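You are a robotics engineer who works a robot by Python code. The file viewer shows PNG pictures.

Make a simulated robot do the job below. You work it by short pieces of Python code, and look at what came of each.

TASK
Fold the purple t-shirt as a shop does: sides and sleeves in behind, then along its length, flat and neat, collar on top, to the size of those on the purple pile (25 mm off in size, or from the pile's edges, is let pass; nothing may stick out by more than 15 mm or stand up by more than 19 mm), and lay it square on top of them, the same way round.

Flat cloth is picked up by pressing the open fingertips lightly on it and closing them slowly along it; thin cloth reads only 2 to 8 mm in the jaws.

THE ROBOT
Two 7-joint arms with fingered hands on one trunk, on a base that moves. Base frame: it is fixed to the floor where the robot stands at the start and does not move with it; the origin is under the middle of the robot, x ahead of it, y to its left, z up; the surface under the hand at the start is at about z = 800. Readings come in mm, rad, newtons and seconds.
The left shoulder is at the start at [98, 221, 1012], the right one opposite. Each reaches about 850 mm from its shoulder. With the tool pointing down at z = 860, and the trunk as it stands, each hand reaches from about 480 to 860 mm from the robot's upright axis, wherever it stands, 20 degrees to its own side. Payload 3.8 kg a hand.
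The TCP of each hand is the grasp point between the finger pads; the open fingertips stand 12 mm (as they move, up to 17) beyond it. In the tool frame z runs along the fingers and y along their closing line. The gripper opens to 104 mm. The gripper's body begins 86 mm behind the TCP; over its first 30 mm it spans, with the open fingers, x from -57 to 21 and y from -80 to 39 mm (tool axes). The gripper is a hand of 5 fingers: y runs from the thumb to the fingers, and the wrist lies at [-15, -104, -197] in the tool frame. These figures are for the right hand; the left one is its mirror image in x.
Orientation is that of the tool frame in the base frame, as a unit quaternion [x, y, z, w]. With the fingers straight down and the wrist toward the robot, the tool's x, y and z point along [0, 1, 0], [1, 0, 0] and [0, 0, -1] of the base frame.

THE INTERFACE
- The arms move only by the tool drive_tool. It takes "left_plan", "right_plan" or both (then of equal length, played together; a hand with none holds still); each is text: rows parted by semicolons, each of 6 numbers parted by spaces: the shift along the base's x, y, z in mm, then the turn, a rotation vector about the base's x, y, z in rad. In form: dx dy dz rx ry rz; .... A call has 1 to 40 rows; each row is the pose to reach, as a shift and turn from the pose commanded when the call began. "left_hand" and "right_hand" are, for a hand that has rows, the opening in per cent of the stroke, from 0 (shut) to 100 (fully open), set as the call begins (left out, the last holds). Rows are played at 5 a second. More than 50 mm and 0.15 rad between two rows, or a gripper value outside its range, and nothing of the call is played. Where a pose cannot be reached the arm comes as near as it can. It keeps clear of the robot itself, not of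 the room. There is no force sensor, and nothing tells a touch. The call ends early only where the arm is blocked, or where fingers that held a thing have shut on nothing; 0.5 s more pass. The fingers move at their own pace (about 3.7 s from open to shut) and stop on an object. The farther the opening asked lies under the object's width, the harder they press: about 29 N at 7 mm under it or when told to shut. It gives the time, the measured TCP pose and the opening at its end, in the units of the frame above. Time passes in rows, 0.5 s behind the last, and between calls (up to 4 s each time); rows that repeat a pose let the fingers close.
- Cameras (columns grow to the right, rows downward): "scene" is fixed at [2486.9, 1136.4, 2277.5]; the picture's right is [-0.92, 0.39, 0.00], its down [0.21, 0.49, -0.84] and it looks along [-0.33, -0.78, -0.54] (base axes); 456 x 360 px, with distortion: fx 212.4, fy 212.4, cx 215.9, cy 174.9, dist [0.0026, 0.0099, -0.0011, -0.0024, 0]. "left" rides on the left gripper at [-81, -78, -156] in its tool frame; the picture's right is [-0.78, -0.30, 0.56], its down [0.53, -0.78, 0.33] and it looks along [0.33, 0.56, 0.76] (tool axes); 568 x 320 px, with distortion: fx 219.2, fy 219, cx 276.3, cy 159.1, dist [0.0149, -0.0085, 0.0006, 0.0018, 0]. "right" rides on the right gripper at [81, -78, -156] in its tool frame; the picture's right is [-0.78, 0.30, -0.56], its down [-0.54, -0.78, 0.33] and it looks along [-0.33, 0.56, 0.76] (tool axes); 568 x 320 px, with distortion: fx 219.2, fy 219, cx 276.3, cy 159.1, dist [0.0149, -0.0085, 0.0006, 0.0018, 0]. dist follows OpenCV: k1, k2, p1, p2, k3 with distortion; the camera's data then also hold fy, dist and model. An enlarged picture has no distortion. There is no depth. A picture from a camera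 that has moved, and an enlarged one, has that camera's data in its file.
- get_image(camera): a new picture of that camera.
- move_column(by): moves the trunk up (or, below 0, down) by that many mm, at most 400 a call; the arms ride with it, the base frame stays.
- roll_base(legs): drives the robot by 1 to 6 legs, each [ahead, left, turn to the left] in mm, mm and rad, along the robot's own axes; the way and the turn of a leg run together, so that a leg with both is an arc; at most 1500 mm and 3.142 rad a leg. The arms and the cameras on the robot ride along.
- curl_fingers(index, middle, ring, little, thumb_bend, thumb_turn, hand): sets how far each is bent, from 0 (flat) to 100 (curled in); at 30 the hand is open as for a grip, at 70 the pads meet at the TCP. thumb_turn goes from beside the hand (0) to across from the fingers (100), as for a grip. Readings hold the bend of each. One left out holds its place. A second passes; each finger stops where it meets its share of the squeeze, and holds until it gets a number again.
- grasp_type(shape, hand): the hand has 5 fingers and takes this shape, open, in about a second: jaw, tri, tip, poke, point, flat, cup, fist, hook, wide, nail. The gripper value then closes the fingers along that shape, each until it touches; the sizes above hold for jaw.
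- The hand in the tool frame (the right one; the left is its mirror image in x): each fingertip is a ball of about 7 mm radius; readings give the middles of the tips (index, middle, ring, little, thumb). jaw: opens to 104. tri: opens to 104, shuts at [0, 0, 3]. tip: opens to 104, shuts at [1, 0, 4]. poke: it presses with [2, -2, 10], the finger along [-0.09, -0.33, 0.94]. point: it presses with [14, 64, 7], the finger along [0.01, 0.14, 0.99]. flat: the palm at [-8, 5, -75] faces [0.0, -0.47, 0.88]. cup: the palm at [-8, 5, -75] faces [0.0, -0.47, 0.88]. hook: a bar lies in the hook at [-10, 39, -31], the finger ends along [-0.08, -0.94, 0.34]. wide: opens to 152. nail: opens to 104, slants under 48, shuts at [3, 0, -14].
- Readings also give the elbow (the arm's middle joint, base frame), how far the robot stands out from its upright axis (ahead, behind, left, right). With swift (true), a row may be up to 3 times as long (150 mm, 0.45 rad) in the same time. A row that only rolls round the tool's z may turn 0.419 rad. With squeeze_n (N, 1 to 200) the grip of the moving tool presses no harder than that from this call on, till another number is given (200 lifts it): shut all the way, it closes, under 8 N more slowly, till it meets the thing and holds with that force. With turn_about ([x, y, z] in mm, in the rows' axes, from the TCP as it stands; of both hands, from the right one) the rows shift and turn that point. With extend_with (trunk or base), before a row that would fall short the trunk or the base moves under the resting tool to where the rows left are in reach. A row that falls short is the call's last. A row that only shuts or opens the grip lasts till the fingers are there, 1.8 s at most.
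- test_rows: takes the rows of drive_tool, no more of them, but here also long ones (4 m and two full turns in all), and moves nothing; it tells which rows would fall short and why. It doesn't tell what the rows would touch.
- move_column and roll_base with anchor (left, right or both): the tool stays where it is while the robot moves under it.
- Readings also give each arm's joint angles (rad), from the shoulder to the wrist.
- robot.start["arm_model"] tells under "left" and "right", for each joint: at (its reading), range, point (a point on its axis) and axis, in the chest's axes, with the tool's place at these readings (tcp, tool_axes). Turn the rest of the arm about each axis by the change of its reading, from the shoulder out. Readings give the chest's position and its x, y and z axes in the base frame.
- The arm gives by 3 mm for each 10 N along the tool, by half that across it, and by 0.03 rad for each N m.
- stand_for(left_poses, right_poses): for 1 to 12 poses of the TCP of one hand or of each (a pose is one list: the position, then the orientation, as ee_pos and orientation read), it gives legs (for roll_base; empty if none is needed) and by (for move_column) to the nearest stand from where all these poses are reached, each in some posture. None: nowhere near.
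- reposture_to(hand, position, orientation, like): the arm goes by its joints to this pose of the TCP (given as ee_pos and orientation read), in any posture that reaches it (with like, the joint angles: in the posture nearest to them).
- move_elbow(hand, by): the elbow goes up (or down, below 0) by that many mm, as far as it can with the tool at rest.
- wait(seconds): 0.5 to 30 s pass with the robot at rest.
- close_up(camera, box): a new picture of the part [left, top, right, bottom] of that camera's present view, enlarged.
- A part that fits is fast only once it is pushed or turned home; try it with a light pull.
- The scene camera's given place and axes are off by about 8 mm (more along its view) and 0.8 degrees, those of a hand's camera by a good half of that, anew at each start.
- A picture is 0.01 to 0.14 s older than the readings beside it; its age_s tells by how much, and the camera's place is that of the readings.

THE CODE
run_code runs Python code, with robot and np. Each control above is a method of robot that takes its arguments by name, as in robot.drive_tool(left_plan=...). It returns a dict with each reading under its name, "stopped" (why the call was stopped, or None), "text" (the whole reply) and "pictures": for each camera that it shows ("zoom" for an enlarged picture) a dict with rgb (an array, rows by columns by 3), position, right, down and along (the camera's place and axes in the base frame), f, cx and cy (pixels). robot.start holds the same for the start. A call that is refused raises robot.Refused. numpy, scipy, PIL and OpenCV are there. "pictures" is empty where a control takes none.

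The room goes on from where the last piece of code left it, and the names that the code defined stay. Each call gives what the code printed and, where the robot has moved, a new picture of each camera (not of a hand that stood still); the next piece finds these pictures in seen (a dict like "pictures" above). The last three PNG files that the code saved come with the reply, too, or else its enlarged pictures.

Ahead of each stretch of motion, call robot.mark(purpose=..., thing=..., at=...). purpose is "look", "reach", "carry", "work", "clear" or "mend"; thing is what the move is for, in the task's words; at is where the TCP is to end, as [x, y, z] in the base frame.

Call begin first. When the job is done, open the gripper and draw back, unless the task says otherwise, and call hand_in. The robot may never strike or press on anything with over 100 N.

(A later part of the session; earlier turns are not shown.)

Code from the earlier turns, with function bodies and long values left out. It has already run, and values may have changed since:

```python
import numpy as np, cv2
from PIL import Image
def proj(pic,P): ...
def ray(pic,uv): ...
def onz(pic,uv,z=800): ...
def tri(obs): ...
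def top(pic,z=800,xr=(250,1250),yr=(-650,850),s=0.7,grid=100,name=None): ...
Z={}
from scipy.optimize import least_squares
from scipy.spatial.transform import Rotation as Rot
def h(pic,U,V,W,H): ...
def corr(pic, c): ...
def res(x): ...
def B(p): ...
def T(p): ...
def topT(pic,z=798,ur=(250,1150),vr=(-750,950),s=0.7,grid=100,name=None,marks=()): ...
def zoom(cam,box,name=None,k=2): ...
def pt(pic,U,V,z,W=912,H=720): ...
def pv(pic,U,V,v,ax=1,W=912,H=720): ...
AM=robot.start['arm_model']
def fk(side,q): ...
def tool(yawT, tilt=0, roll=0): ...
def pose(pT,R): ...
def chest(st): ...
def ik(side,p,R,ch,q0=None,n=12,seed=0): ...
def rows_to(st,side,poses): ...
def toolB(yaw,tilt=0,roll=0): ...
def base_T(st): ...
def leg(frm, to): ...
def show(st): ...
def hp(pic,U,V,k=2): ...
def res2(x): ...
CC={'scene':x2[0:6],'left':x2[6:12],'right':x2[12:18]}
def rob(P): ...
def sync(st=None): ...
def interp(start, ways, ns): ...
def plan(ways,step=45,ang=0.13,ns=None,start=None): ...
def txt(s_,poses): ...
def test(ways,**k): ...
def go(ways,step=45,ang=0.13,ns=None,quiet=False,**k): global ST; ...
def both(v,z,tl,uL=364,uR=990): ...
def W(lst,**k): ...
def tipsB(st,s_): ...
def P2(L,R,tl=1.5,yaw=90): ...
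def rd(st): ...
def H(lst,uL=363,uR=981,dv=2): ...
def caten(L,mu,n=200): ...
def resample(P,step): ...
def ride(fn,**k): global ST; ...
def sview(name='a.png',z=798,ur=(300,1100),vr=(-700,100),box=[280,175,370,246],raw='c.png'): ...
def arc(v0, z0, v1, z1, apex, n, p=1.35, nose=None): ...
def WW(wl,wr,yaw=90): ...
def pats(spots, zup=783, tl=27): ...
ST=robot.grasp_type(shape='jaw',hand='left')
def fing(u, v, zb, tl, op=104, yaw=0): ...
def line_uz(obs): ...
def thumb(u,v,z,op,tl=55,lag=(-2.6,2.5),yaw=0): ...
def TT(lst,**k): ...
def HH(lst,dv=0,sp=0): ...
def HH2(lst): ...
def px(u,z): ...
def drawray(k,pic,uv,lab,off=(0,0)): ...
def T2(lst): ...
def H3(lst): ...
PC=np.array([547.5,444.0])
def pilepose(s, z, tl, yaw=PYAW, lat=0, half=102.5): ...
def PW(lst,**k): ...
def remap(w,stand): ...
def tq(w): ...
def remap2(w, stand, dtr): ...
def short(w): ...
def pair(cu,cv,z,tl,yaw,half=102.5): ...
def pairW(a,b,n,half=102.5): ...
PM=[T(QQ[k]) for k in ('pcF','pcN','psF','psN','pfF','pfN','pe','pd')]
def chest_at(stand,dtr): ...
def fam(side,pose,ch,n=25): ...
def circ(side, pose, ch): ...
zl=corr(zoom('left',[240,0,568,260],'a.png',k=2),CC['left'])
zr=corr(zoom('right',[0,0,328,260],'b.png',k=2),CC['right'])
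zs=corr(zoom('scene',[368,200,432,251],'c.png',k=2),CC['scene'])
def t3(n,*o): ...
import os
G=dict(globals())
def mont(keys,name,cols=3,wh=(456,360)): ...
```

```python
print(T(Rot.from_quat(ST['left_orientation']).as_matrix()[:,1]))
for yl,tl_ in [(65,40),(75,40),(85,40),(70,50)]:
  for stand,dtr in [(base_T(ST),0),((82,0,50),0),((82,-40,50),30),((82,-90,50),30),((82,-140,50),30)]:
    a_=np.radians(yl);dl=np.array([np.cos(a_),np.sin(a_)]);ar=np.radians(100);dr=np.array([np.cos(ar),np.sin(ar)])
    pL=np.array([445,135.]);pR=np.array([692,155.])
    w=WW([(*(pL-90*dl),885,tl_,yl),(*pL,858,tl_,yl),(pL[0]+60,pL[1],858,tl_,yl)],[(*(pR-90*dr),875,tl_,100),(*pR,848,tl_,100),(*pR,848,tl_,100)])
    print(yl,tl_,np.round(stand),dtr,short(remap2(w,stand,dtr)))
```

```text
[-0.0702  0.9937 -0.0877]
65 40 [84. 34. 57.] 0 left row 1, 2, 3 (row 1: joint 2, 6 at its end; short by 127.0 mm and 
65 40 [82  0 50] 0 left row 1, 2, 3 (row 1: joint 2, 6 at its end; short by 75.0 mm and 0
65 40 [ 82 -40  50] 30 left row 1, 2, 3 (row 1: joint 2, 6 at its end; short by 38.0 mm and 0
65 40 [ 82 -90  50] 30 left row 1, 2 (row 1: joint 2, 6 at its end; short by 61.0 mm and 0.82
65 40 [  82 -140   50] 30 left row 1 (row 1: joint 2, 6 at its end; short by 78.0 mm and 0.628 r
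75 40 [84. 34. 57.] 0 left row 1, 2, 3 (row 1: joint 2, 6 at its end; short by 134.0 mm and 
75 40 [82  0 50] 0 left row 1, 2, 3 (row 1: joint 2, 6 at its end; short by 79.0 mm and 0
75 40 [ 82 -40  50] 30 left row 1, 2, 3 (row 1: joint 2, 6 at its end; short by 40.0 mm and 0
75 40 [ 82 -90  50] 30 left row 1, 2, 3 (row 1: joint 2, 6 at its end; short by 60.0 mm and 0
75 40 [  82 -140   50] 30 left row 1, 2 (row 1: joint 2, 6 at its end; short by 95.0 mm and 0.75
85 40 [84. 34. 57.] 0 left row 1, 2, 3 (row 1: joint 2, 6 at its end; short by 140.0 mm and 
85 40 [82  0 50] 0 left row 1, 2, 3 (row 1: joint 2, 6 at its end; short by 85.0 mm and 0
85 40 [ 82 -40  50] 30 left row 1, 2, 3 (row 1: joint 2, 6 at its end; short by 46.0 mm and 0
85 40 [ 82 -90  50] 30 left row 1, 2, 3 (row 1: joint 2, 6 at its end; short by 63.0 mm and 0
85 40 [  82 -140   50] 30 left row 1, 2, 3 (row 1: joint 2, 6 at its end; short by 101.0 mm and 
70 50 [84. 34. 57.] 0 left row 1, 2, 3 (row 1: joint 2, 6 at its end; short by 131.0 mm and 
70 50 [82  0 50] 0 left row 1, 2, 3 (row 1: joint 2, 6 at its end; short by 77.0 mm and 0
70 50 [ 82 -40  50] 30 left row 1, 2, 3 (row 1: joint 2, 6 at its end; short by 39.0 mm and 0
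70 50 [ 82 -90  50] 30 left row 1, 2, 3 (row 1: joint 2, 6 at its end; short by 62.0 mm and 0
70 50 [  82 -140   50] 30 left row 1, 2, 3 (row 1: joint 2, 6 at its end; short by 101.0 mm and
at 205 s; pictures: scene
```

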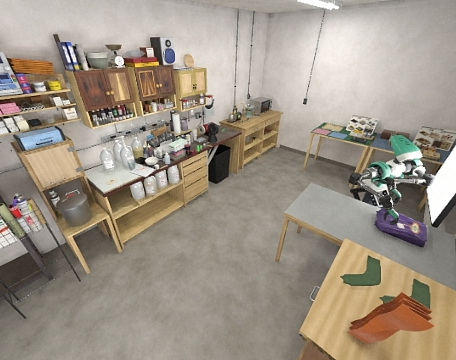

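```python
def margin(side,q):
    rg=np.array(AM[side]['range']); return np.min(np.minimum(q-rg[:,0],rg[:,1]-q))
def best(side,pose,ch,n=10):
    o=ik(side,B(pose[0]),pose[1],ch,q0=ST[side+'_joint angles'],n=n)
    o=sorted(o,key=lambda e:-margin(side,e[0]))
    return [(np.round(q,2).tolist(),T(e).round(0).tolist()) for q,e in o[:2]]
for stand,dtr in [((82,-60,50),0),((82,-140,50),0),((82,-200,55),0),((82,-140,40),0),((82,-200,55),100)]:
    ch=chest_at(stand,dtr);print(stand,dtr)
    for pose in [((415,50,885),tool(70,40)),((445,135,858),tool(75,40))]:
        print('  L',best('left',pose,ch))
    for pose in [((705,65,875),tool(100,40)),((692,155,848),tool(100,40))]:
        print('  R',best('right',pose,ch,6))
```

```text
(82, -60, 50) 0
  L []
  L [([0.57, -0.32, -1.47, 1.36, 2.17, 1.99, -1.63], [110.0, 130.0, 921.0]), ([0.28, -0.38, -1.25, 1.36, 1.79, 1.76, -1.74], [76.0, 68.0, 905.0])]
  R [([0.07, 1.18, -0.11, 1.37, -0.48, 1.0, 1.44], [499.0, -324.0, 1045.0]), ([0.06, 1.05, 0.04, 1.37, 2.45, -1.06, -1.59], [486.0, -316.0, 1015.0])]
  R [([0.41, 0.39, 0.39, 1.29, -1.59, 1.38, 1.76], [438.0, -170.0, 914.0]), ([0.37, 0.94, -0.28, 1.29, 2.36, -0.93, -1.58], [502.0, -262.0, 994.0])]
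(82, -140, 50) 0
  L [([-0.1, -0.38, -1.12, 1.63, 1.46, 1.44, -1.9], [12.0, -83.0, 903.0]), ([0.52, -0.2, -1.48, 1.63, 2.09, 1.99, -1.78], [81.0, 66.0, 904.0])]
  L [([0.12, -0.38, -0.94, 1.49, 1.61, 1.43, -1.83], [52.0, -35.0, 899.0]), ([0.79, -0.13, -1.49, 1.49, 2.43, 1.99, -1.57], [108.0, 129.0, 937.0])]
  R [([0.45, 0.42, 0.41, 1.3, -1.6, 1.42, 1.81], [449.0, -250.0, 922.0]), ([0.41, 1.03, -0.33, 1.3, 2.45, -0.93, -1.57], [513.0, -351.0, 1016.0])]
  R [([0.56, 0.48, 0.05, 1.14, -1.44, 1.14, 1.75], [471.0, -232.0, 939.0]), ([0.7, 0.85, -0.61, 1.14, 2.4, -0.83, -1.58], [523.0, -281.0, 1001.0])]
(82, -200, 55) 0
  L [([-0.08, -0.36, -1.03, 1.68, 1.53, 1.28, -1.96], [8.0, -142.0, 900.0]), ([-0.11, -0.38, -1.02, 1.68, -1.64, -1.25, 1.18], [8.0, -150.0, 903.0])]
  L [([0.89, -0.09, -1.52, 1.46, 2.56, 1.87, -1.53], [89.0, 97.0, 955.0]), ([1.51, -0.24, -2.08, 1.46, 0.34, -1.94, 2.2], [159.0, 132.0, 1096.0])]
  R [([0.44, 0.47, 0.36, 1.29, -1.56, 1.3, 1.83], [464.0, -286.0, 927.0]), ([0.43, 1.02, -0.33, 1.29, 2.44, -0.85, -1.54], [530.0, -369.0, 1015.0])]
  R [([0.61, 0.44, 0.09, 1.06, -1.51, 1.1, 1.75], [478.0, -242.0, 943.0]), ([0.72, 0.81, -0.58, 1.06, 2.36, -0.8, -1.56], [533.0, -291.0, 999.0])]
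(82, -140, 40) 0
  L [([-0.15, -0.37, -1.0, 1.72, 1.4, 1.46, -1.89], [14.0, -75.0, 903.0]), ([0.41, -0.13, -1.33, 1.72, 1.94, 1.99, -1.84], [84.0, 65.0, 889.0])]
  L [([1.78, -0.31, -2.3, 1.61, 0.93, -1.98, 2.63], [255.0, 148.0, 1165.0]), ([0.02, -0.38, -0.78, 1.61, 1.5, 1.39, -1.84], [51.0, -44.0, 897.0])]
  R [([0.65, 0.56, -0.14, 1.12, -1.29, 1.2, 1.74], [470.0, -300.0, 960.0]), ([0.8, 0.83, -0.67, 1.12, 2.38, -0.98, -1.55], [503.0, -340.0, 1011.0])]
  R [([0.82, 0.4, -0.31, 0.89, -1.3, 1.08, 1.65], [477.0, -236.0, 971.0]), ([0.93, 0.56, -0.72, 0.89, 2.26, -0.94, -1.58], [501.0, -259.0, 998.0])]
(82, -200, 55) 100
  L [([0.1, -0.38, -1.2, 1.86, 1.67, 1.55, -2.22], [52.0, -91.0, 800.0]), ([0.1, -0.38, -1.2, 1.86, -1.47, -1.55, 0.92], [52.0, -91.0, 800.0])]
  L [([1.94, -0.28, -2.06, 1.69, 0.78, -1.95, 2.33], [182.0, 140.0, 1114.0]), ([0.27, -0.38, -0.99, 1.69, -1.35, -1.49, 1.01], [78.0, -49.0, 804.0])]
  R [([0.38, 0.64, 0.34, 1.55, -1.45, 1.26, 2.11], [498.0, -309.0, 848.0]), ([-0.54, 2.08, -0.03, 1.55, -2.28, -0.87, -2.29], [573.0, -328.0, 1155.0])]
  R [([0.55, 0.65, 0.01, 1.4, -1.43, 1.03, 2.07], [515.0, -274.0, 861.0]), ([0.7, 1.02, -0.53, 1.4, 2.29, -0.72, -1.26], [562.0, -321.0, 937.0])]
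at 205 s; pictures: none, as the robot has not moved
```

```python
def track(side,poses,ch,q0=None,verbose=False):
    q=np.array(q0 if q0 is not None else ST[side+'_joint angles']);out=[]
    cp,cR=ch; rg=np.array(AM[side]['range'])
    for pT,R in poses:
        pc_=cR.T@(B(pT)-cp);Rc=cR.T@R;s0=q.copy()
        def f(x):
            a,b,_=fk(side,x); m=np.minimum(x-rg[:,0],rg[:,1]-x)
            return np.r_[(a-pc_),200*Rot.from_matrix(b@Rc.T).as_rotvec(),0.6*(x-s0),4*np.maximum(0,0.15-m)]
        s=least_squares(f,np.clip(q,rg[:,0]+.001,rg[:,1]-.001),bounds=(rg[:,0],rg[:,1]),max_nfev=60);q=s.x
        out.append((round(float(np.linalg.norm(s.fun[:6]))),round(float(margin(side,q)),2),T(cR@fk(side,q)[2][3]+cp).round(0).astype(int).tolist()))
        if verbose: print(np.round(q,2),out[-1])
    return out,q
for stand,dtr in [((82,0,50),0),((82,-30,50),0),((82,-30,55),0),((82,-60,55),0),((82,-60,60),0),((82,-30,55),-60),((82,-60,60),-60)]:
    ch=chest_at(stand,dtr)
    w=WW([(420,120,930,5,85),(450,75,885,20,80),(455,122,850,20,80),(445,220,980,10,88),(435,360,980,0,92),(428,470,875,-10,94)],
         [(715,130,930,5,98),(690,90,880,20,100),(685,142,845,20,100),(675,240,980,10,97),(665,380,980,0,95),(658,488,872,-10,94)])
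    print(stand,dtr);print('  L',track('left',w['left'],ch)[0]);print('  R',track('right',w['right'],ch)[0])
```

```text
(82, 0, 50) 0
  L [(6, 0.0, [216, 283, 1169]), (62, 0.0, [210, 277, 1097]), (37, 0.0, [205, 272, 1072]), (0, 0.1, [195, 305, 1237]), (0, 0.29, [130, 391, 1235]), (0, 0.58, [101, 424, 1173])]
  R [(0, 0.9, [537, -242, 1119]), (0, 0.12, [516, -281, 1159]), (0, 0.28, [531, -252, 1118]), (0, 0.92, [560, -187, 1124]), (0, 0.88, [559, -22, 1135]), (30, 0.16, [454, 125, 1124])]
(82, -30, 50) 0
  L [(0, 0.03, [210, 259, 1204]), (47, 0.0, [212, 250, 1111]), (22, 0.0, [208, 245, 1084]), (0, 0.12, [185, 295, 1234]), (0, 0.31, [120, 371, 1230]), (0, 0.6, [98, 396, 1167])]
  R [(0, 0.91, [545, -248, 1101]), (0, 0.26, [523, -299, 1139]), (0, 0.46, [535, -266, 1093]), (0, 0.99, [564, -187, 1109]), (0, 0.85, [544, -15, 1132]), (47, 0.16, [447, 100, 1123])]
(82, -30, 55) 0
  L [(4, 0.0, [191, 264, 1158]), (56, 0.0, [182, 253, 1077]), (30, 0.0, [175, 242, 1045]), (0, 0.09, [173, 286, 1217]), (0, 0.28, [112, 357, 1213]), (0, 0.5, [96, 375, 1151])]
  R [(0, 0.82, [550, -251, 1140]), (0, 0.08, [528, -288, 1167]), (0, 0.14, [548, -254, 1138]), (0, 0.91, [572, -194, 1147]), (0, 0.97, [567, -28, 1158]), (33, 0.16, [457, 117, 1124])]
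(82, -60, 55) 0
  L [(0, 0.04, [184, 242, 1193]), (41, 0.0, [185, 227, 1092]), (16, 0.0, [178, 217, 1059]), (0, 0.11, [162, 273, 1212]), (0, 0.31, [105, 334, 1207]), (0, 0.49, [99, 342, 1144])]
  R [(0, 0.95, [557, -257, 1116]), (0, 0.13, [539, -302, 1159]), (0, 0.31, [553, -269, 1116]), (0, 0.99, [576, -195, 1126]), (0, 0.85, [550, -19, 1143]), (51, 0.16, [451, 91, 1122])]
(82, -60, 60) 0
  L [(3, 0.0, [164, 242, 1142]), (49, 0.0, [149, 215, 1038]), (19, 0.0, [118, 161, 963]), (36, 0.0, [117, 168, 965]), (0, 0.0, [133, 229, 1025]), (0, 0.14, [121, 263, 1047])]
  R [(0, 0.73, [561, -256, 1162]), (0, 0.09, [538, -297, 1167]), (0, 0.05, [560, -257, 1148]), (0, 0.86, [581, -199, 1162]), (0, 0.88, [570, -30, 1178]), (37, 0.16, [460, 108, 1123])]
(82, -30, 55) -60
  L [(0, 0.0, [178, 247, 1157]), (35, 0.0, [108, 146, 997]), (17, 0.0, [118, 161, 1008]), (19, 0.0, [116, 164, 1007]), (0, 0.04, [125, 231, 1041]), (0, 0.17, [118, 267, 1059])]
  R [(0, 0.87, [546, -244, 1168]), (0, 0.13, [530, -280, 1182]), (0, 0.48, [528, -249, 1118]), (0, 1.0, [555, -186, 1133]), (0, 0.86, [539, -14, 1145]), (50, 0.16, [446, 103, 1156])]
(82, -60, 60) -60
  L [(0, 0.0, [153, 222, 1149]), (32, 0.0, [93, 119, 998]), (17, 0.0, [102, 134, 1009]), (11, 0.0, [117, 165, 1035]), (0, 0.12, [111, 232, 1076]), (0, 0.1, [129, 248, 1130])]
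  R [(0, 0.78, [560, -250, 1189]), (0, 0.0, [546, -283, 1198]), (0, 0.0, [560, -241, 1169]), (0, 0.93, [575, -195, 1186]), (0, 0.88, [554, -23, 1186]), (54, 0.16, [449, 94, 1156])]
at 205 s; pictures: none, as the robot has not moved
```

```python
def flatp(u,v,zb,tl=30,yaw=92):
    # right or left flat hand: TCP that puts the middle fingertip's bottom at (u,v,zb); lateral offset ignored
    t=np.radians(tl); y,zz_=106.0,-19.0
    f=y*np.cos(t)+zz_*np.sin(t); up=y*np.sin(t)-zz_*np.cos(t)
    a=np.radians(yaw); return (u-f*np.cos(a),v-f*np.sin(a),zb+7-up,tl,yaw)
print(flatp(0,0,0,27,90))
for stand,dtr in [((80,-130,40),0),((80,-130,40),60),((80,-170,40),60),((80,-130,30),60),((80,-170,50),60),((80,-100,35),60)]:
    ch=chest_at(stand,dtr)
    w=WW([(480,-30,930,15,60),(560,50,870,28,42),(570,128,842,28,42),(565,150,955,28,42),(530,150,955,28,42),(600,150,955,28,42)],
         [(680,-170,880,15,85),flatp(590,-30,860),flatp(560,130,870),flatp(490,260,850),flatp(540,260,850),flatp(660,220,850)])
    print(stand,dtr);print('  L',track('left',w['left'],ch)[0]);print('  R',track('right',w['right'],ch)[0])
```

```text
(np.float64(-5.255012813961599e-15), np.float64(-85.8208720689156), np.float64(-58.05211693197094), 27, 90)
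(80, -130, 40) 0
  L [(0, 0.03, [259, 133, 1185]), (0, 0.14, [249, 169, 1163]), (0, 0.27, [233, 206, 1157]), (0, 0.43, [203, 239, 1228]), (0, 0.5, [189, 254, 1236]), (0, 0.36, [217, 222, 1217])]
  R [(0, 0.2, [440, -498, 1183]), (0, 0.24, [405, -505, 1068]), (0, 0.68, [446, -429, 1004]), (0, 0.78, [419, -325, 924]), (0, 0.92, [430, -311, 929]), (0, 0.92, [453, -282, 945])]
(80, -130, 40) 60
  L [(0, 0.03, [260, 135, 1181]), (0, 0.14, [254, 173, 1162]), (0, 0.28, [238, 213, 1156]), (0, 0.45, [198, 240, 1219]), (0, 0.51, [182, 252, 1229]), (0, 0.37, [214, 225, 1208])]
  R [(0, 0.28, [425, -505, 1141]), (0, 0.1, [411, -514, 1063]), (0, 0.11, [503, -430, 1061]), (0, 0.14, [552, -305, 1050]), (0, 0.15, [549, -310, 1042]), (0, 0.14, [542, -324, 1023])]
(80, -170, 40) 60
  L [(0, 0.15, [250, 130, 1183]), (0, 0.23, [242, 157, 1172]), (0, 0.35, [225, 192, 1163]), (0, 0.48, [182, 214, 1226]), (0, 0.47, [163, 227, 1236]), (0, 0.44, [200, 200, 1215])]
  R [(0, 0.66, [420, -496, 944]), (0, 0.55, [338, -475, 876]), (0, 0.56, [372, -376, 838]), (0, 0.56, [349, -282, 820]), (0, 0.59, [376, -270, 831]), (0, 0.67, [433, -259, 864])]
(80, -130, 30) 60
  L [(0, 0.14, [291, 138, 1207]), (0, 0.24, [288, 164, 1199]), (0, 0.25, [276, 205, 1193]), (0, 0.37, [223, 234, 1259]), (0, 0.36, [208, 244, 1268]), (0, 0.37, [238, 223, 1247])]
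  R [(0, 0.62, [421, -522, 1077]), (0, 0.15, [412, -524, 1049]), (0, 0.63, [464, -442, 984]), (0, 0.74, [456, -335, 907]), (0, 0.9, [462, -323, 912]), (0, 0.9, [470, -300, 919])]
(80, -170, 50) 60
  L [(0, 0.0, [219, 120, 1154]), (0, 0.13, [205, 160, 1121]), (0, 0.26, [185, 191, 1112]), (0, 0.39, [155, 214, 1172]), (0, 0.48, [135, 230, 1180]), (0, 0.29, [175, 194, 1163])]
  R [(0, 0.28, [436, -516, 1147]), (0, 0.14, [422, -524, 1063]), (0, 0.07, [525, -434, 1064]), (0, 0.1, [573, -301, 1050]), (0, 0.15, [571, -309, 1046]), (0, 0.14, [562, -332, 1026])]
(80, -100, 35) 60
  L [(0, 0.01, [280, 141, 1190]), (0, 0.14, [279, 185, 1167]), (0, 0.28, [265, 228, 1163]), (0, 0.46, [224, 259, 1228]), (0, 0.5, [211, 271, 1236]), (0, 0.4, [238, 246, 1217])]
  R [(0, 0.3, [413, -492, 1130]), (0, 0.04, [401, -499, 1070]), (0, 0.11, [484, -424, 1060]), (0, 0.14, [536, -307, 1047]), (0, 0.15, [534, -310, 1040]), (0, 0.14, [528, -316, 1022])]
at 205 s; pictures: none, as the robot has not moved
```

```python
def minz(side,pose,ch):
    d,mv,S_,W_,(l1_,l2_)=circ(side,pose,ch)
    x=(d*d+l1_*l1_-l2_*l2_)/(2*d); r=np.sqrt(l1_*l1_-x*x); n=(W_-S_)/d; c=S_+n*x
    return round(d),round(c[2]-r*np.sqrt(1-n[2]**2))
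for dtr in (0,-40):
    ch=chest_at((80,-150,38),dtr)
    print([minz('right',e,ch) for e in w['right']]);print(track('left',w['left'],ch)[0]);print(track('right',w['right'],ch)[0])
robot.mark(purpose='mend',thing='the purple t-shirt\'s side folds at the shoulders',at=B([560,50,870]).round(0).tolist())
ride(robot.roll_base,legs=[leg(base_T(ST),(78,-150,38))])
```

```text
[(447, 901), (439, 870), (437, 871), (465, 874), (495, 884), (560, 922)]
[(0, 0.11, [261, 131, 1195]), (0, 0.18, [254, 154, 1186]), (0, 0.28, [239, 190, 1178]), (0, 0.41, [204, 220, 1252]), (0, 0.4, [189, 233, 1262]), (0, 0.4, [219, 205, 1240])]
[(0, 0.34, [445, -517, 1164]), (0, 0.14, [425, -517, 1076]), (0, 0.73, [460, -434, 1009]), (0, 0.86, [434, -329, 934]), (0, 0.93, [441, -314, 939]), (0, 0.87, [459, -286, 955])]
[(466, 937), (468, 911), (467, 912), (495, 916), (524, 927), (587, 973)]
[(0, 0.11, [255, 128, 1197]), (0, 0.17, [248, 149, 1187]), (0, 0.27, [233, 181, 1179]), (0, 0.4, [206, 217, 1257]), (0, 0.38, [193, 232, 1266]), (0, 0.38, [220, 201, 1246])]
[(0, 0.36, [447, -512, 1177]), (0, 0.14, [422, -505, 1088]), (0, 0.58, [463, -422, 1047]), (0, 0.52, [493, -308, 1047]), (0, 0.49, [487, -303, 1036]), (0, 0.35, [487, -278, 1039])]
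stopped: None t 207.6 base [  76.1 -151.1   38. ] trunk [-238.0, 218.0] chest [  83. -149. 1166.] out [540.0, 370.0, 350.0, 580.0]
left T [ 415.4 -136.4  954.1] w 29.9 q [1.74, -0.41, -1.593, 1.571, 1.319, -2.012, 2.559] elb [ 269.   95. 1172.]
right T [ 740.8 -233.6  950.5] w 29.9 q [0.831, 1.522, -0.686, 1.562, 1.878, -1.141, -0.703] elb [ 459. -504. 1151.]
[]
at 208 s; pictures: scene, right, left
```

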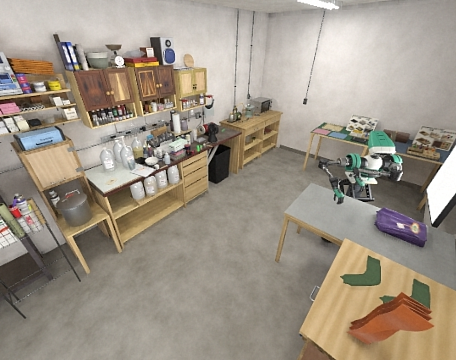

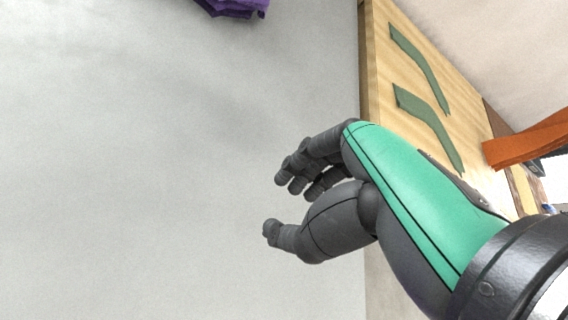

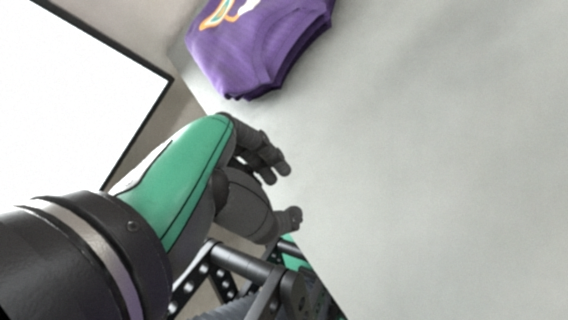

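```python
ride(robot.grasp_type,shape='flat',hand='right')
w=WW([(500,20,905,24,48)],[flatp(655,20,846,32,92)])
t_=short(w);print(t_)
if t_=='ok':
    go(w,step=45,left_hand=45,quiet=True);show(ST);rd(ST)
    print(ST['right_fingertips'],T(tipsB(ST,'right')).round(0))
    zr=corr(zoom('right',[40,0,340,200],'a.png',k=2),CC['right'])
    zl=corr(zoom('left',[240,0,568,200],'b.png',k=2),CC['left'])
    zs=corr(zoom('scene',[368,200,432,251],'c.png',k=2),CC['scene'])
```

```text
stopped: None t 208.5 base [  76.2 -150.8   38. ] trunk [-238.0, 218.0] chest [  83. -147. 1166.] out [580.0, 370.0, 350.0, 580.0]
left T [ 415.8 -135.4  954.1] w 29.9 q [1.74, -0.41, -1.593, 1.569, 1.319, -2.012, 2.559] elb [ 269.   95. 1172.]
right T [ 741.4 -231.9  950. ] w 96.0 q [0.831, 1.522, -0.686, 1.562, 1.878, -1.141, -0.703] elb [ 459. -504. 1151.]
[]
ok
stopped: None t 210.3 base [  76.2 -150.8   38. ] trunk [-238.0, 218.0] chest [  83. -148. 1166.] out [600.0, 370.0, 350.0, 540.0]
left T [499.2  19.5 905.6] w 45.4 q [1.616, -0.077, -1.854, 1.78, 0.503, -1.857, 2.046] elb [ 236.  188. 1129.]
right T [657.4 -60.1 781. ] w 0.0 q [0.367, 1.063, -0.585, 1.431, 2.489, -0.74, -1.679] elb [ 450. -455. 1015.]
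left [499.2  19.5 905.6] lag [-0.8 -0.5  0.6] w 45.4 rot [0.002 0.005 0.001] tipz [906.6 907.5 911.2 922.3 883.5] [52.0, 52.0, 52.0, 52.0, 53.0, 100.0]
right [657.4 -60.1 781. ] lag [-0.3 -0.4  0.3] w 0.0 rot [-0.001 -0.002 -0.003] tipz [845.7 845.7 846.  844.7 843.1] [0.0, 0.0, 1.0, 0.0, 70.0, 0.0]
[[12.1, 96.0, -24.7], [-10.2, 106.1, -18.4], [-32.9, 97.1, -24.2], [-55.2, 75.3, -36.3], [40.1, 56.0, -46.6]] [[643.   8. 853.]
 [665.  20. 853.]
 [688.  10. 853.]
 [711. -14. 852.]
 [617. -39. 850.]]
at 210 s; pictures: scene, right, left, a.png, b.png, c.png
```

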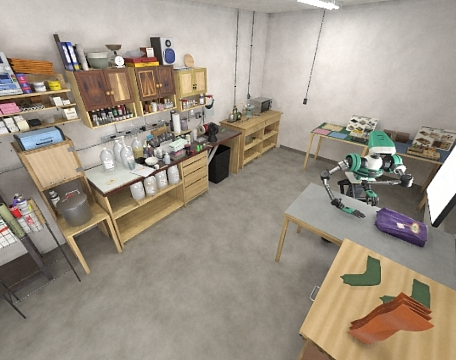

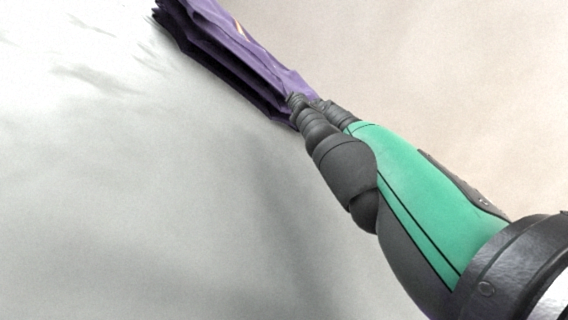

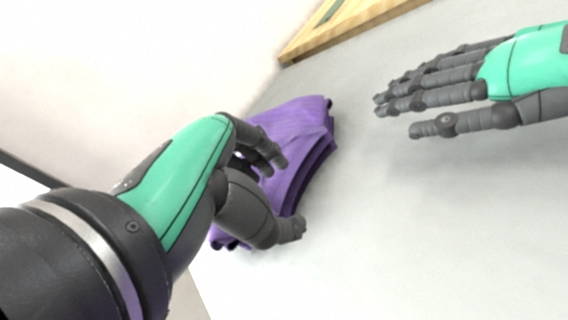

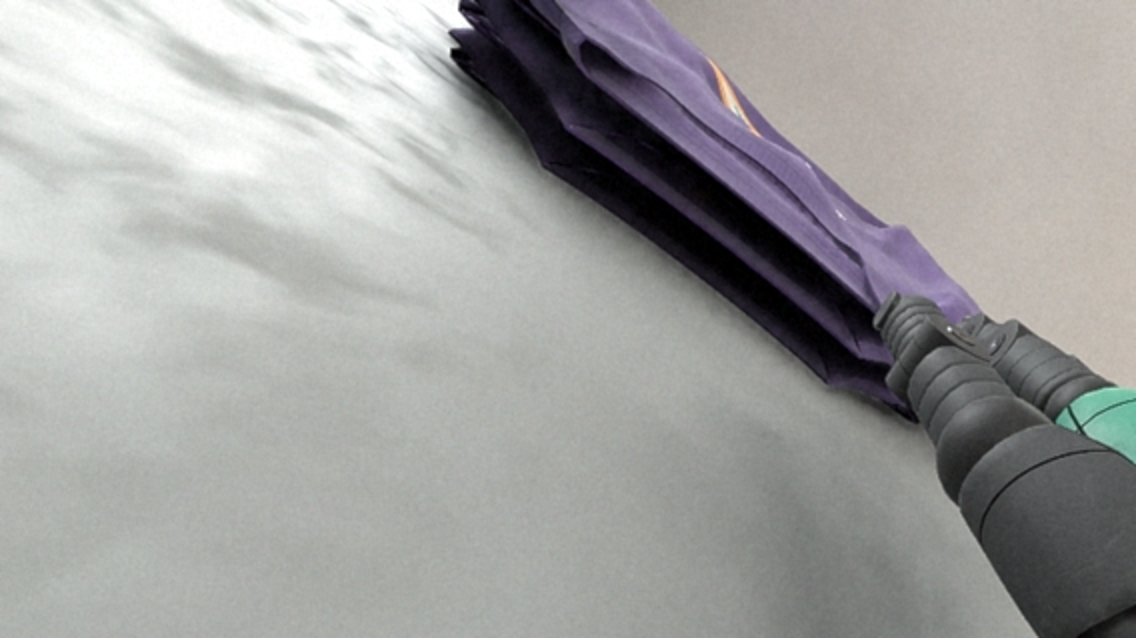

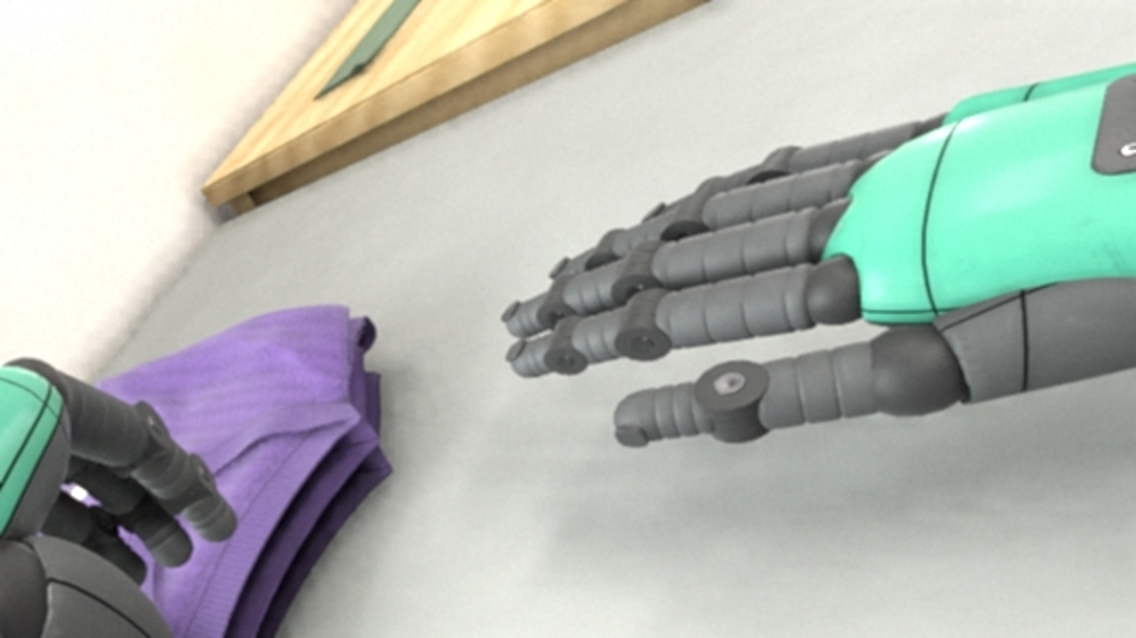

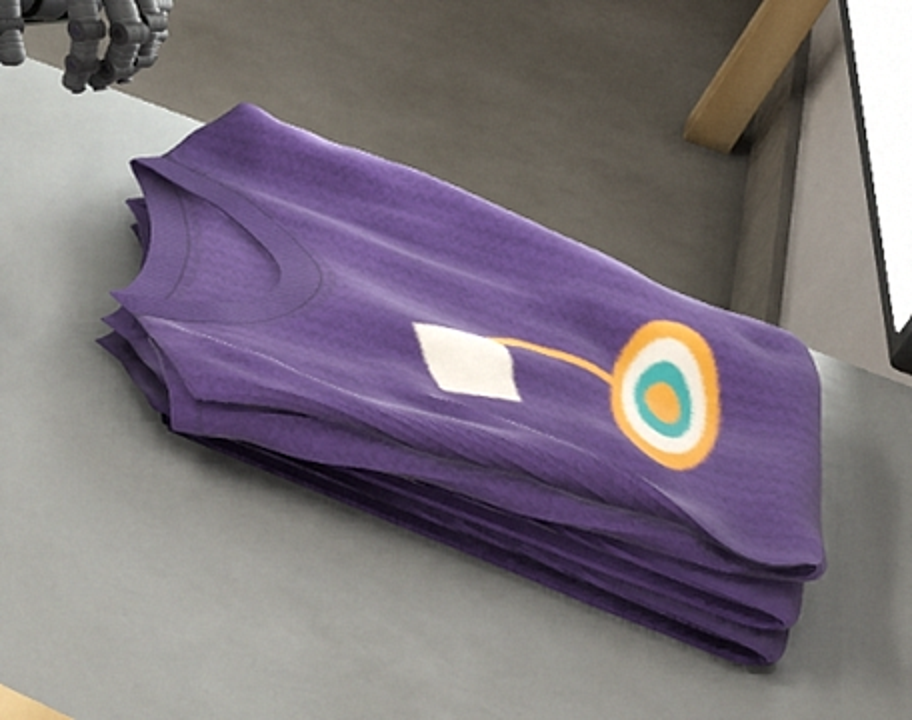

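```python
def frontT(pic,v=110,ur=(380,760),zr_=(780,900),s=3,name=None,gam=0.55,grid=20):
    us=np.arange(ur[0],ur[1],1/s);zs_=np.arange(zr_[1],zr_[0],-1/s);U_,Z_=np.meshgrid(us,zs_)
    uv=np.nan_to_num(proj(pic,B(np.stack([U_,np.full_like(U_,v),Z_],-1))),nan=-1000).astype(np.float32)
    im=cv2.remap(np.ascontiguousarray(pic['rgb']),uv[...,0],uv[...,1],cv2.INTER_CUBIC)
    im=(255*(im/255.)**gam).astype(np.uint8);o=im.copy()
    for z_ in range(int(np.ceil(zr_[0]/grid)*grid),zr_[1]+1,grid):
        r=int(round((zr_[1]-z_)*s));cv2.line(o,(0,r),(o.shape[1],r),(0,255,255),1)
    for u_ in range(int(np.ceil(ur[0]/50)*50),ur[1]+1,50):
        c=int(round((u_-ur[0])*s));cv2.line(o,(c,0),(c,o.shape[0]),(0,255,255),1)
    im=cv2.addWeighted(im,0.8,o,0.2,0)
    for z_ in range(int(np.ceil(zr_[0]/grid)*grid),zr_[1]+1,grid): cv2.putText(im,str(z_),(2,int((zr_[1]-z_)*s)-2),0,0.4,(255,0,0),1)
    for u_ in range(int(np.ceil(ur[0]/50)*50),ur[1]+1,50): cv2.putText(im,str(u_),(int((u_-ur[0])*s)+2,12),0,0.4,(255,0,0),1)
    if name: Image.fromarray(im).save(name)
    return im
print(T(zr['position']),T(zl['position']))
frontT(zr,v=112,name='a.png')
zl2=corr(zoom('left',[190,80,400,265],'b.png',k=2),CC['left'])
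```

```text
[ 576.4253 -210.2728  868.0274] [ 464.6537 -137.1476 1020.3776]
at 210 s; pictures: a.png, b.png
```

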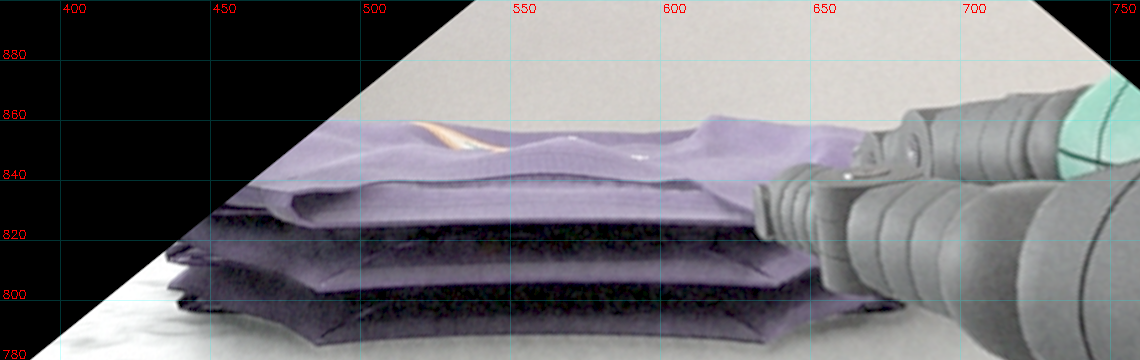

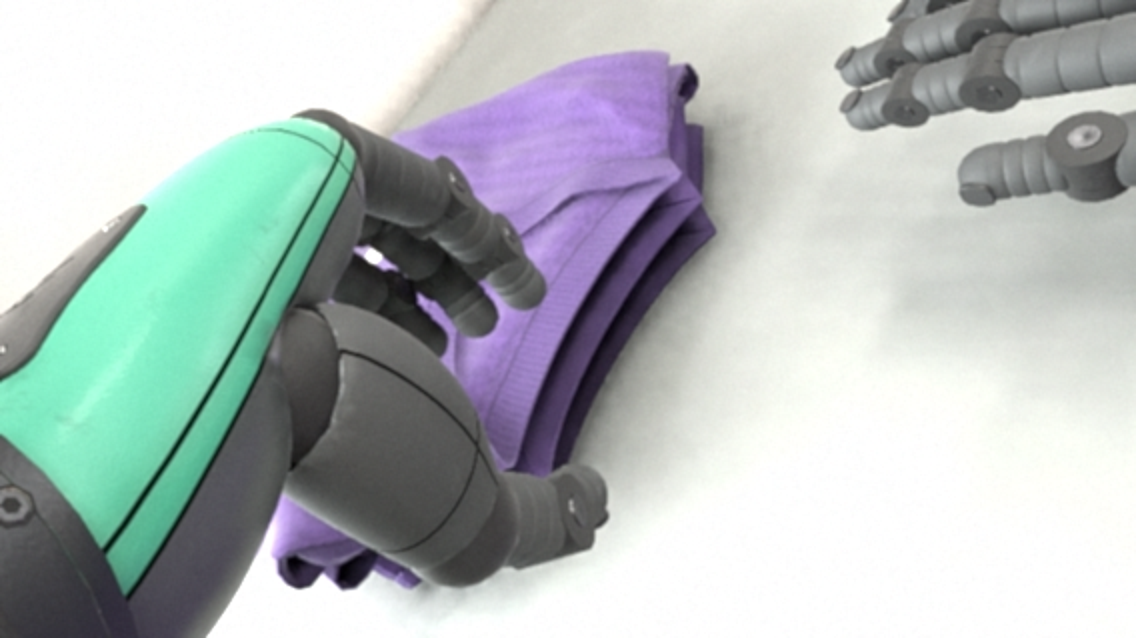

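```python
P=t3('far collar tip',(zl2,(681,175)),(zs,(111,294)))
t3('far shoulder',(zl2,(667,53)),(zs,(198,400)))
t3('far hem',(zl2,(694,68)),(zs,(174,429)))
t3('near shoulder',(zl2,(272,555)),(zs,(245,103)))
for z_ in (836,840):
    print(z_,[T(onz(zl2,hp(0,*uv),z_)).round(0) for uv in [(620,245),(570,310),(540,375),(520,455)]])
print([T(onz(zs,hp(0,*uv),836)).round(0) for uv in [(135,275),(149,240),(147,205),(138,180)]])
print('near hem tube',[T(onz(zl2,hp(0,345,572),z_)).round(0) for z_ in (830,840)],'sh tube',[T(onz(zl2,hp(0,297,572),z_)).round(0) for z_ in (845,855)],'pile',T(onz(zl2,hp(0,412,583),822)).round(0))
print(ST['left_fingertips'],T(tipsB(ST,'left')).round(0))
```

```text
far collar tip [640. 102. 838.] [2.7 2.7]
far shoulder [724. 161. 845.] [2.8 2.8]
far hem [733. 158. 825.] [4.8 4.8]
near shoulder [419. 129. 879.] [3. 3.]
836 [array([601., 118., 836.]), array([564., 123., 836.]), array([531., 115., 836.]), array([497.,  98., 836.])]
840 [array([598., 113., 840.]), array([562., 117., 840.]), array([530., 110., 840.]), array([497.,  93., 840.])]
[array([609., 108., 836.]), array([564., 109., 836.]), array([525., 101., 836.]), array([499.,  91., 836.])]
near hem tube [array([420., 164., 830.]), array([423., 148., 840.])] sh tube [array([409., 172., 845.]), array([413., 154., 855.])] pile [434. 130. 822.]
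[[-5.7, 29.5, 4.3], [10.9, 31.1, 4.1], [27.9, 30.6, -0.1], [41.4, 33.5, -10.9], [-0.1, -30.2, 3.1]] [[523.  37. 914.]
 [511.  49. 915.]
 [497.  59. 918.]
 [486.  67. 929.]
 [482.  -0. 891.]]
at 210 s; pictures: none, as the robot has not moved
```

```python
def thp(u,v,z,op,tl,yaw):
    # TCP pose that puts the thumb tip's middle at (u,v,z)
    R=tool(yaw,tl); d=T(R@np.array([0,-(op/2+7.5),3.0])); return (u-d[0],v-d[1],z-d[2],tl,yaw)
a1=thp(553,70,832,45,35,55);a2=thp(553,119,831,45,35,55)
print(np.round(a2,1))
w={'left':WW([a1,a2],[a1,a2])['left']}
t_=short(w);print(t_)
if t_=='ok':
    robot.mark(purpose='mend',thing="the purple t-shirt's collar",at=B(a2[:3]).round(0).tolist())
    go(w,step=[35,16],quiet=True);show(ST);rd(ST);print(T(tipsB(ST,'left')).round(0))
    zr=corr(zoom('right',[90,0,340,160],'c.png',k=2),CC['right']);frontT(zr,v=112,name='a.png',zr_=(780,920))
    zs=corr(zoom('scene',[368,195,418,235],'b.png',k=2),CC['scene'])
```

```text
[566.1 137.7 850.7  35.   55. ]
ok
stopped: None t 212.4 base [  76.2 -150.8   38. ] trunk [-238.0, 218.0] chest [  83. -147. 1165.] out [600.0, 370.0, 350.0, 540.0]
left T [566.1 136.9 851.3] w 46.3 q [1.244, 0.023, -1.702, 1.414, -0.086, -1.693, 1.822] elb [ 199.  194. 1029.]
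right T [657.6 -59.9 780.9] w 0.0 q [0.368, 1.065, -0.585, 1.431, 2.489, -0.738, -1.677] elb [ 450. -455. 1015.]
left [566.1 136.9 851.3] lag [-0.  -0.8  0.6] w 46.3 rot [-0.002 -0.001  0.002] tipz [857.7 858.7 861.8 872.3 823.4] [52.0, 52.0, 52.0, 52.0, 53.0, 100.0]
right [657.6 -59.9 780.9] lag [-0.2 -0.1  0.2] w 0.0 rot [-0.003  0.    -0.002] tipz [845.5 845.5 845.7 844.4 843.1] [0.0, 0.0, 1.0, 0.0, 70.0, 0.0]
[[586. 156. 865.]
 [573. 166. 866.]
 [557. 173. 869.]
 [544. 178. 879.]
 [553. 117. 830.]]
at 212 s; pictures: scene, left, c.png, a.png, b.png
```

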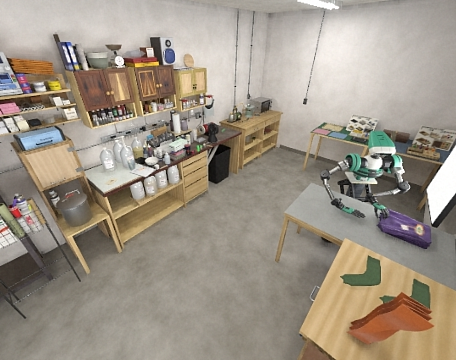

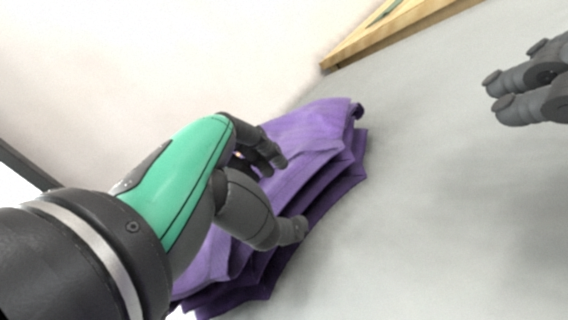

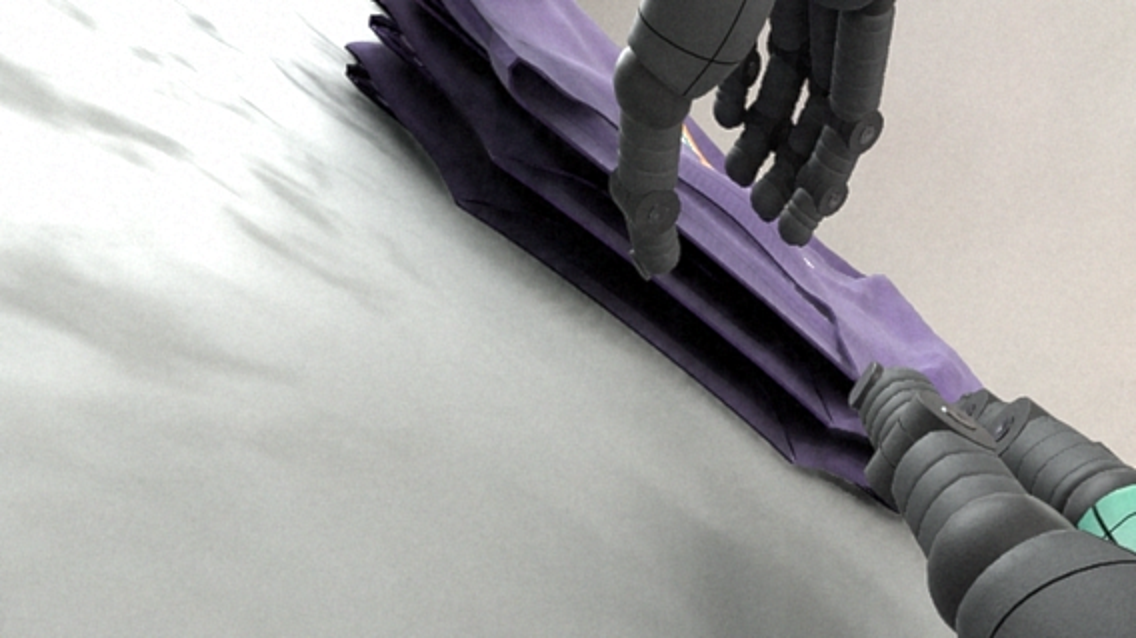

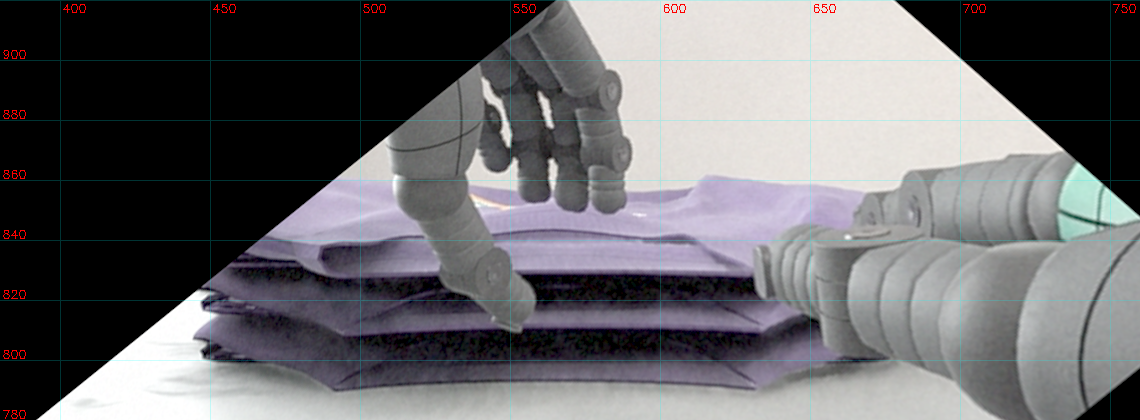

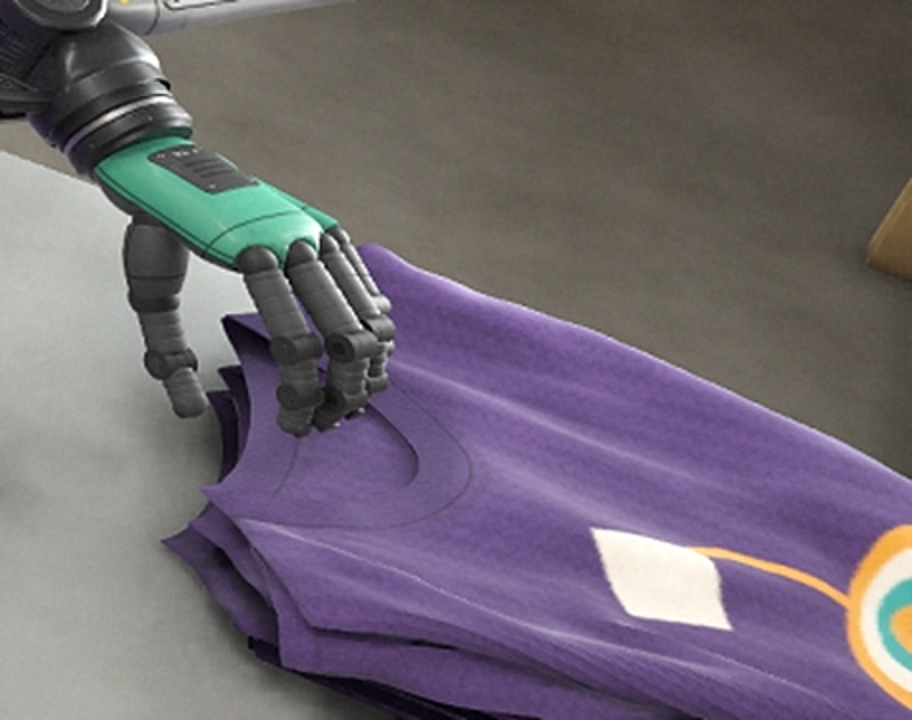

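```python
zs=corr(zoom('scene',[368,200,432,251],'a.png',k=2),CC['scene'])
p0_=Z['pile']; print(p0_.get('position'))
p0c=p0_ if abs(T(p0_['position'])[0]-2716)<3 else corr(p0_,CC['scene'])
a=topT(p0c,z=800,ur=(350,760),vr=(40,520),s=1.5,grid=50);b=topT(zs,z=800,ur=(350,760),vr=(40,520),s=1.5,grid=50)
Image.fromarray(np.hstack([a,b])).save('b.png')
```

```text
[2486.9 1136.4 2277.5]
at 212 s; pictures: a.png, b.png
```

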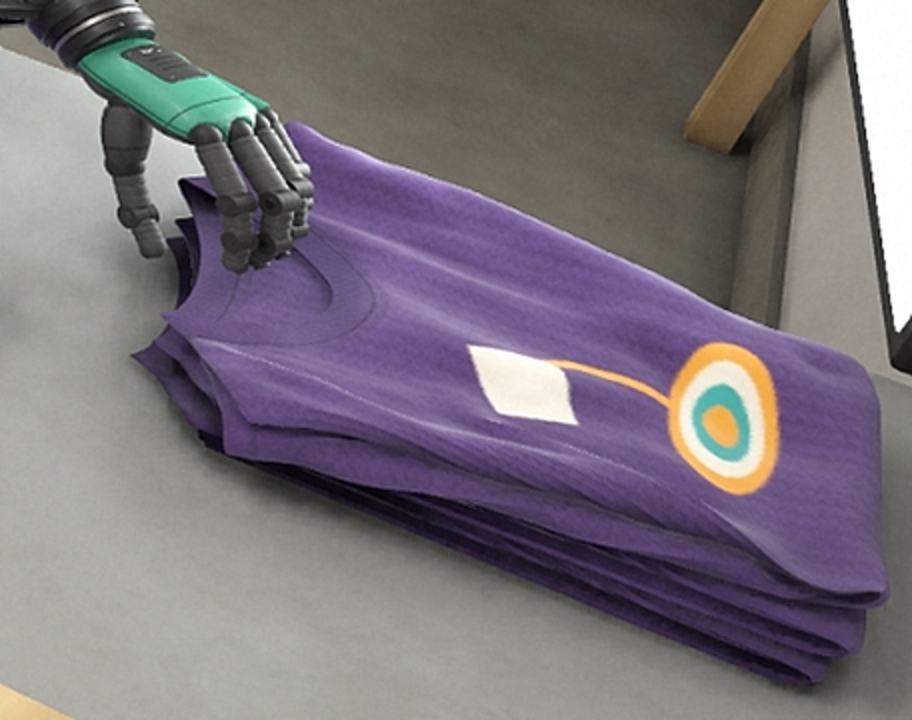

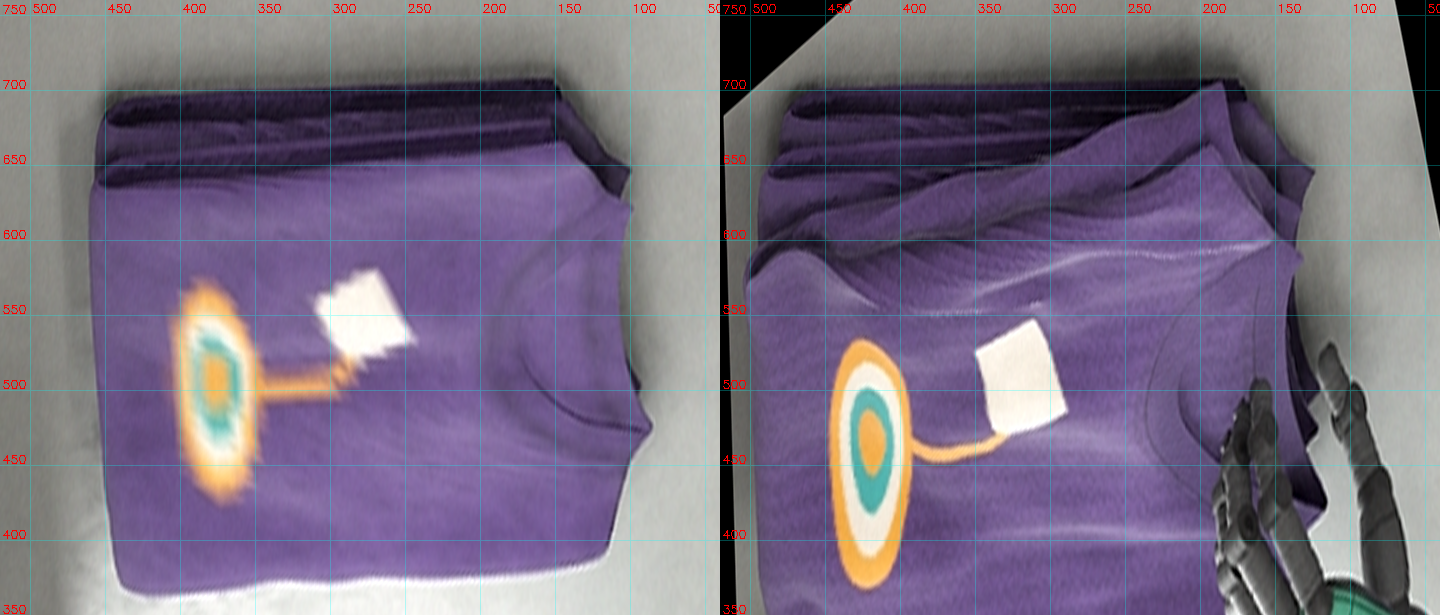

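```python
print([T(onz(zs,hp(0,*uv),837)).round(0) for uv in [(163,315),(187,297),(199,262),(197,228),(179,182)]])
print('front collar low',T(onz(zs,hp(0,333,295),848)).round(0))
zl=corr(zoom('left',[170,80,400,320],'a.png',k=2),CC['left'])
PC0=PC.copy()
for yw in (25,40):
    w={'left':WW([(556,130,872,22,50),(556,160,868,0,yw),(556,160,850,0,yw),(556,185,965,10,yw)],[(0,0,0,0)])['left']}
    print(short(w))
```

```text
[array([642., 129., 837.]), array([612., 138., 837.]), array([568., 138., 837.]), array([530., 131., 837.]), array([484., 113., 837.])]
front collar low [562. 207. 848.]
ok
ok
at 212 s; pictures: scene, a.png
```

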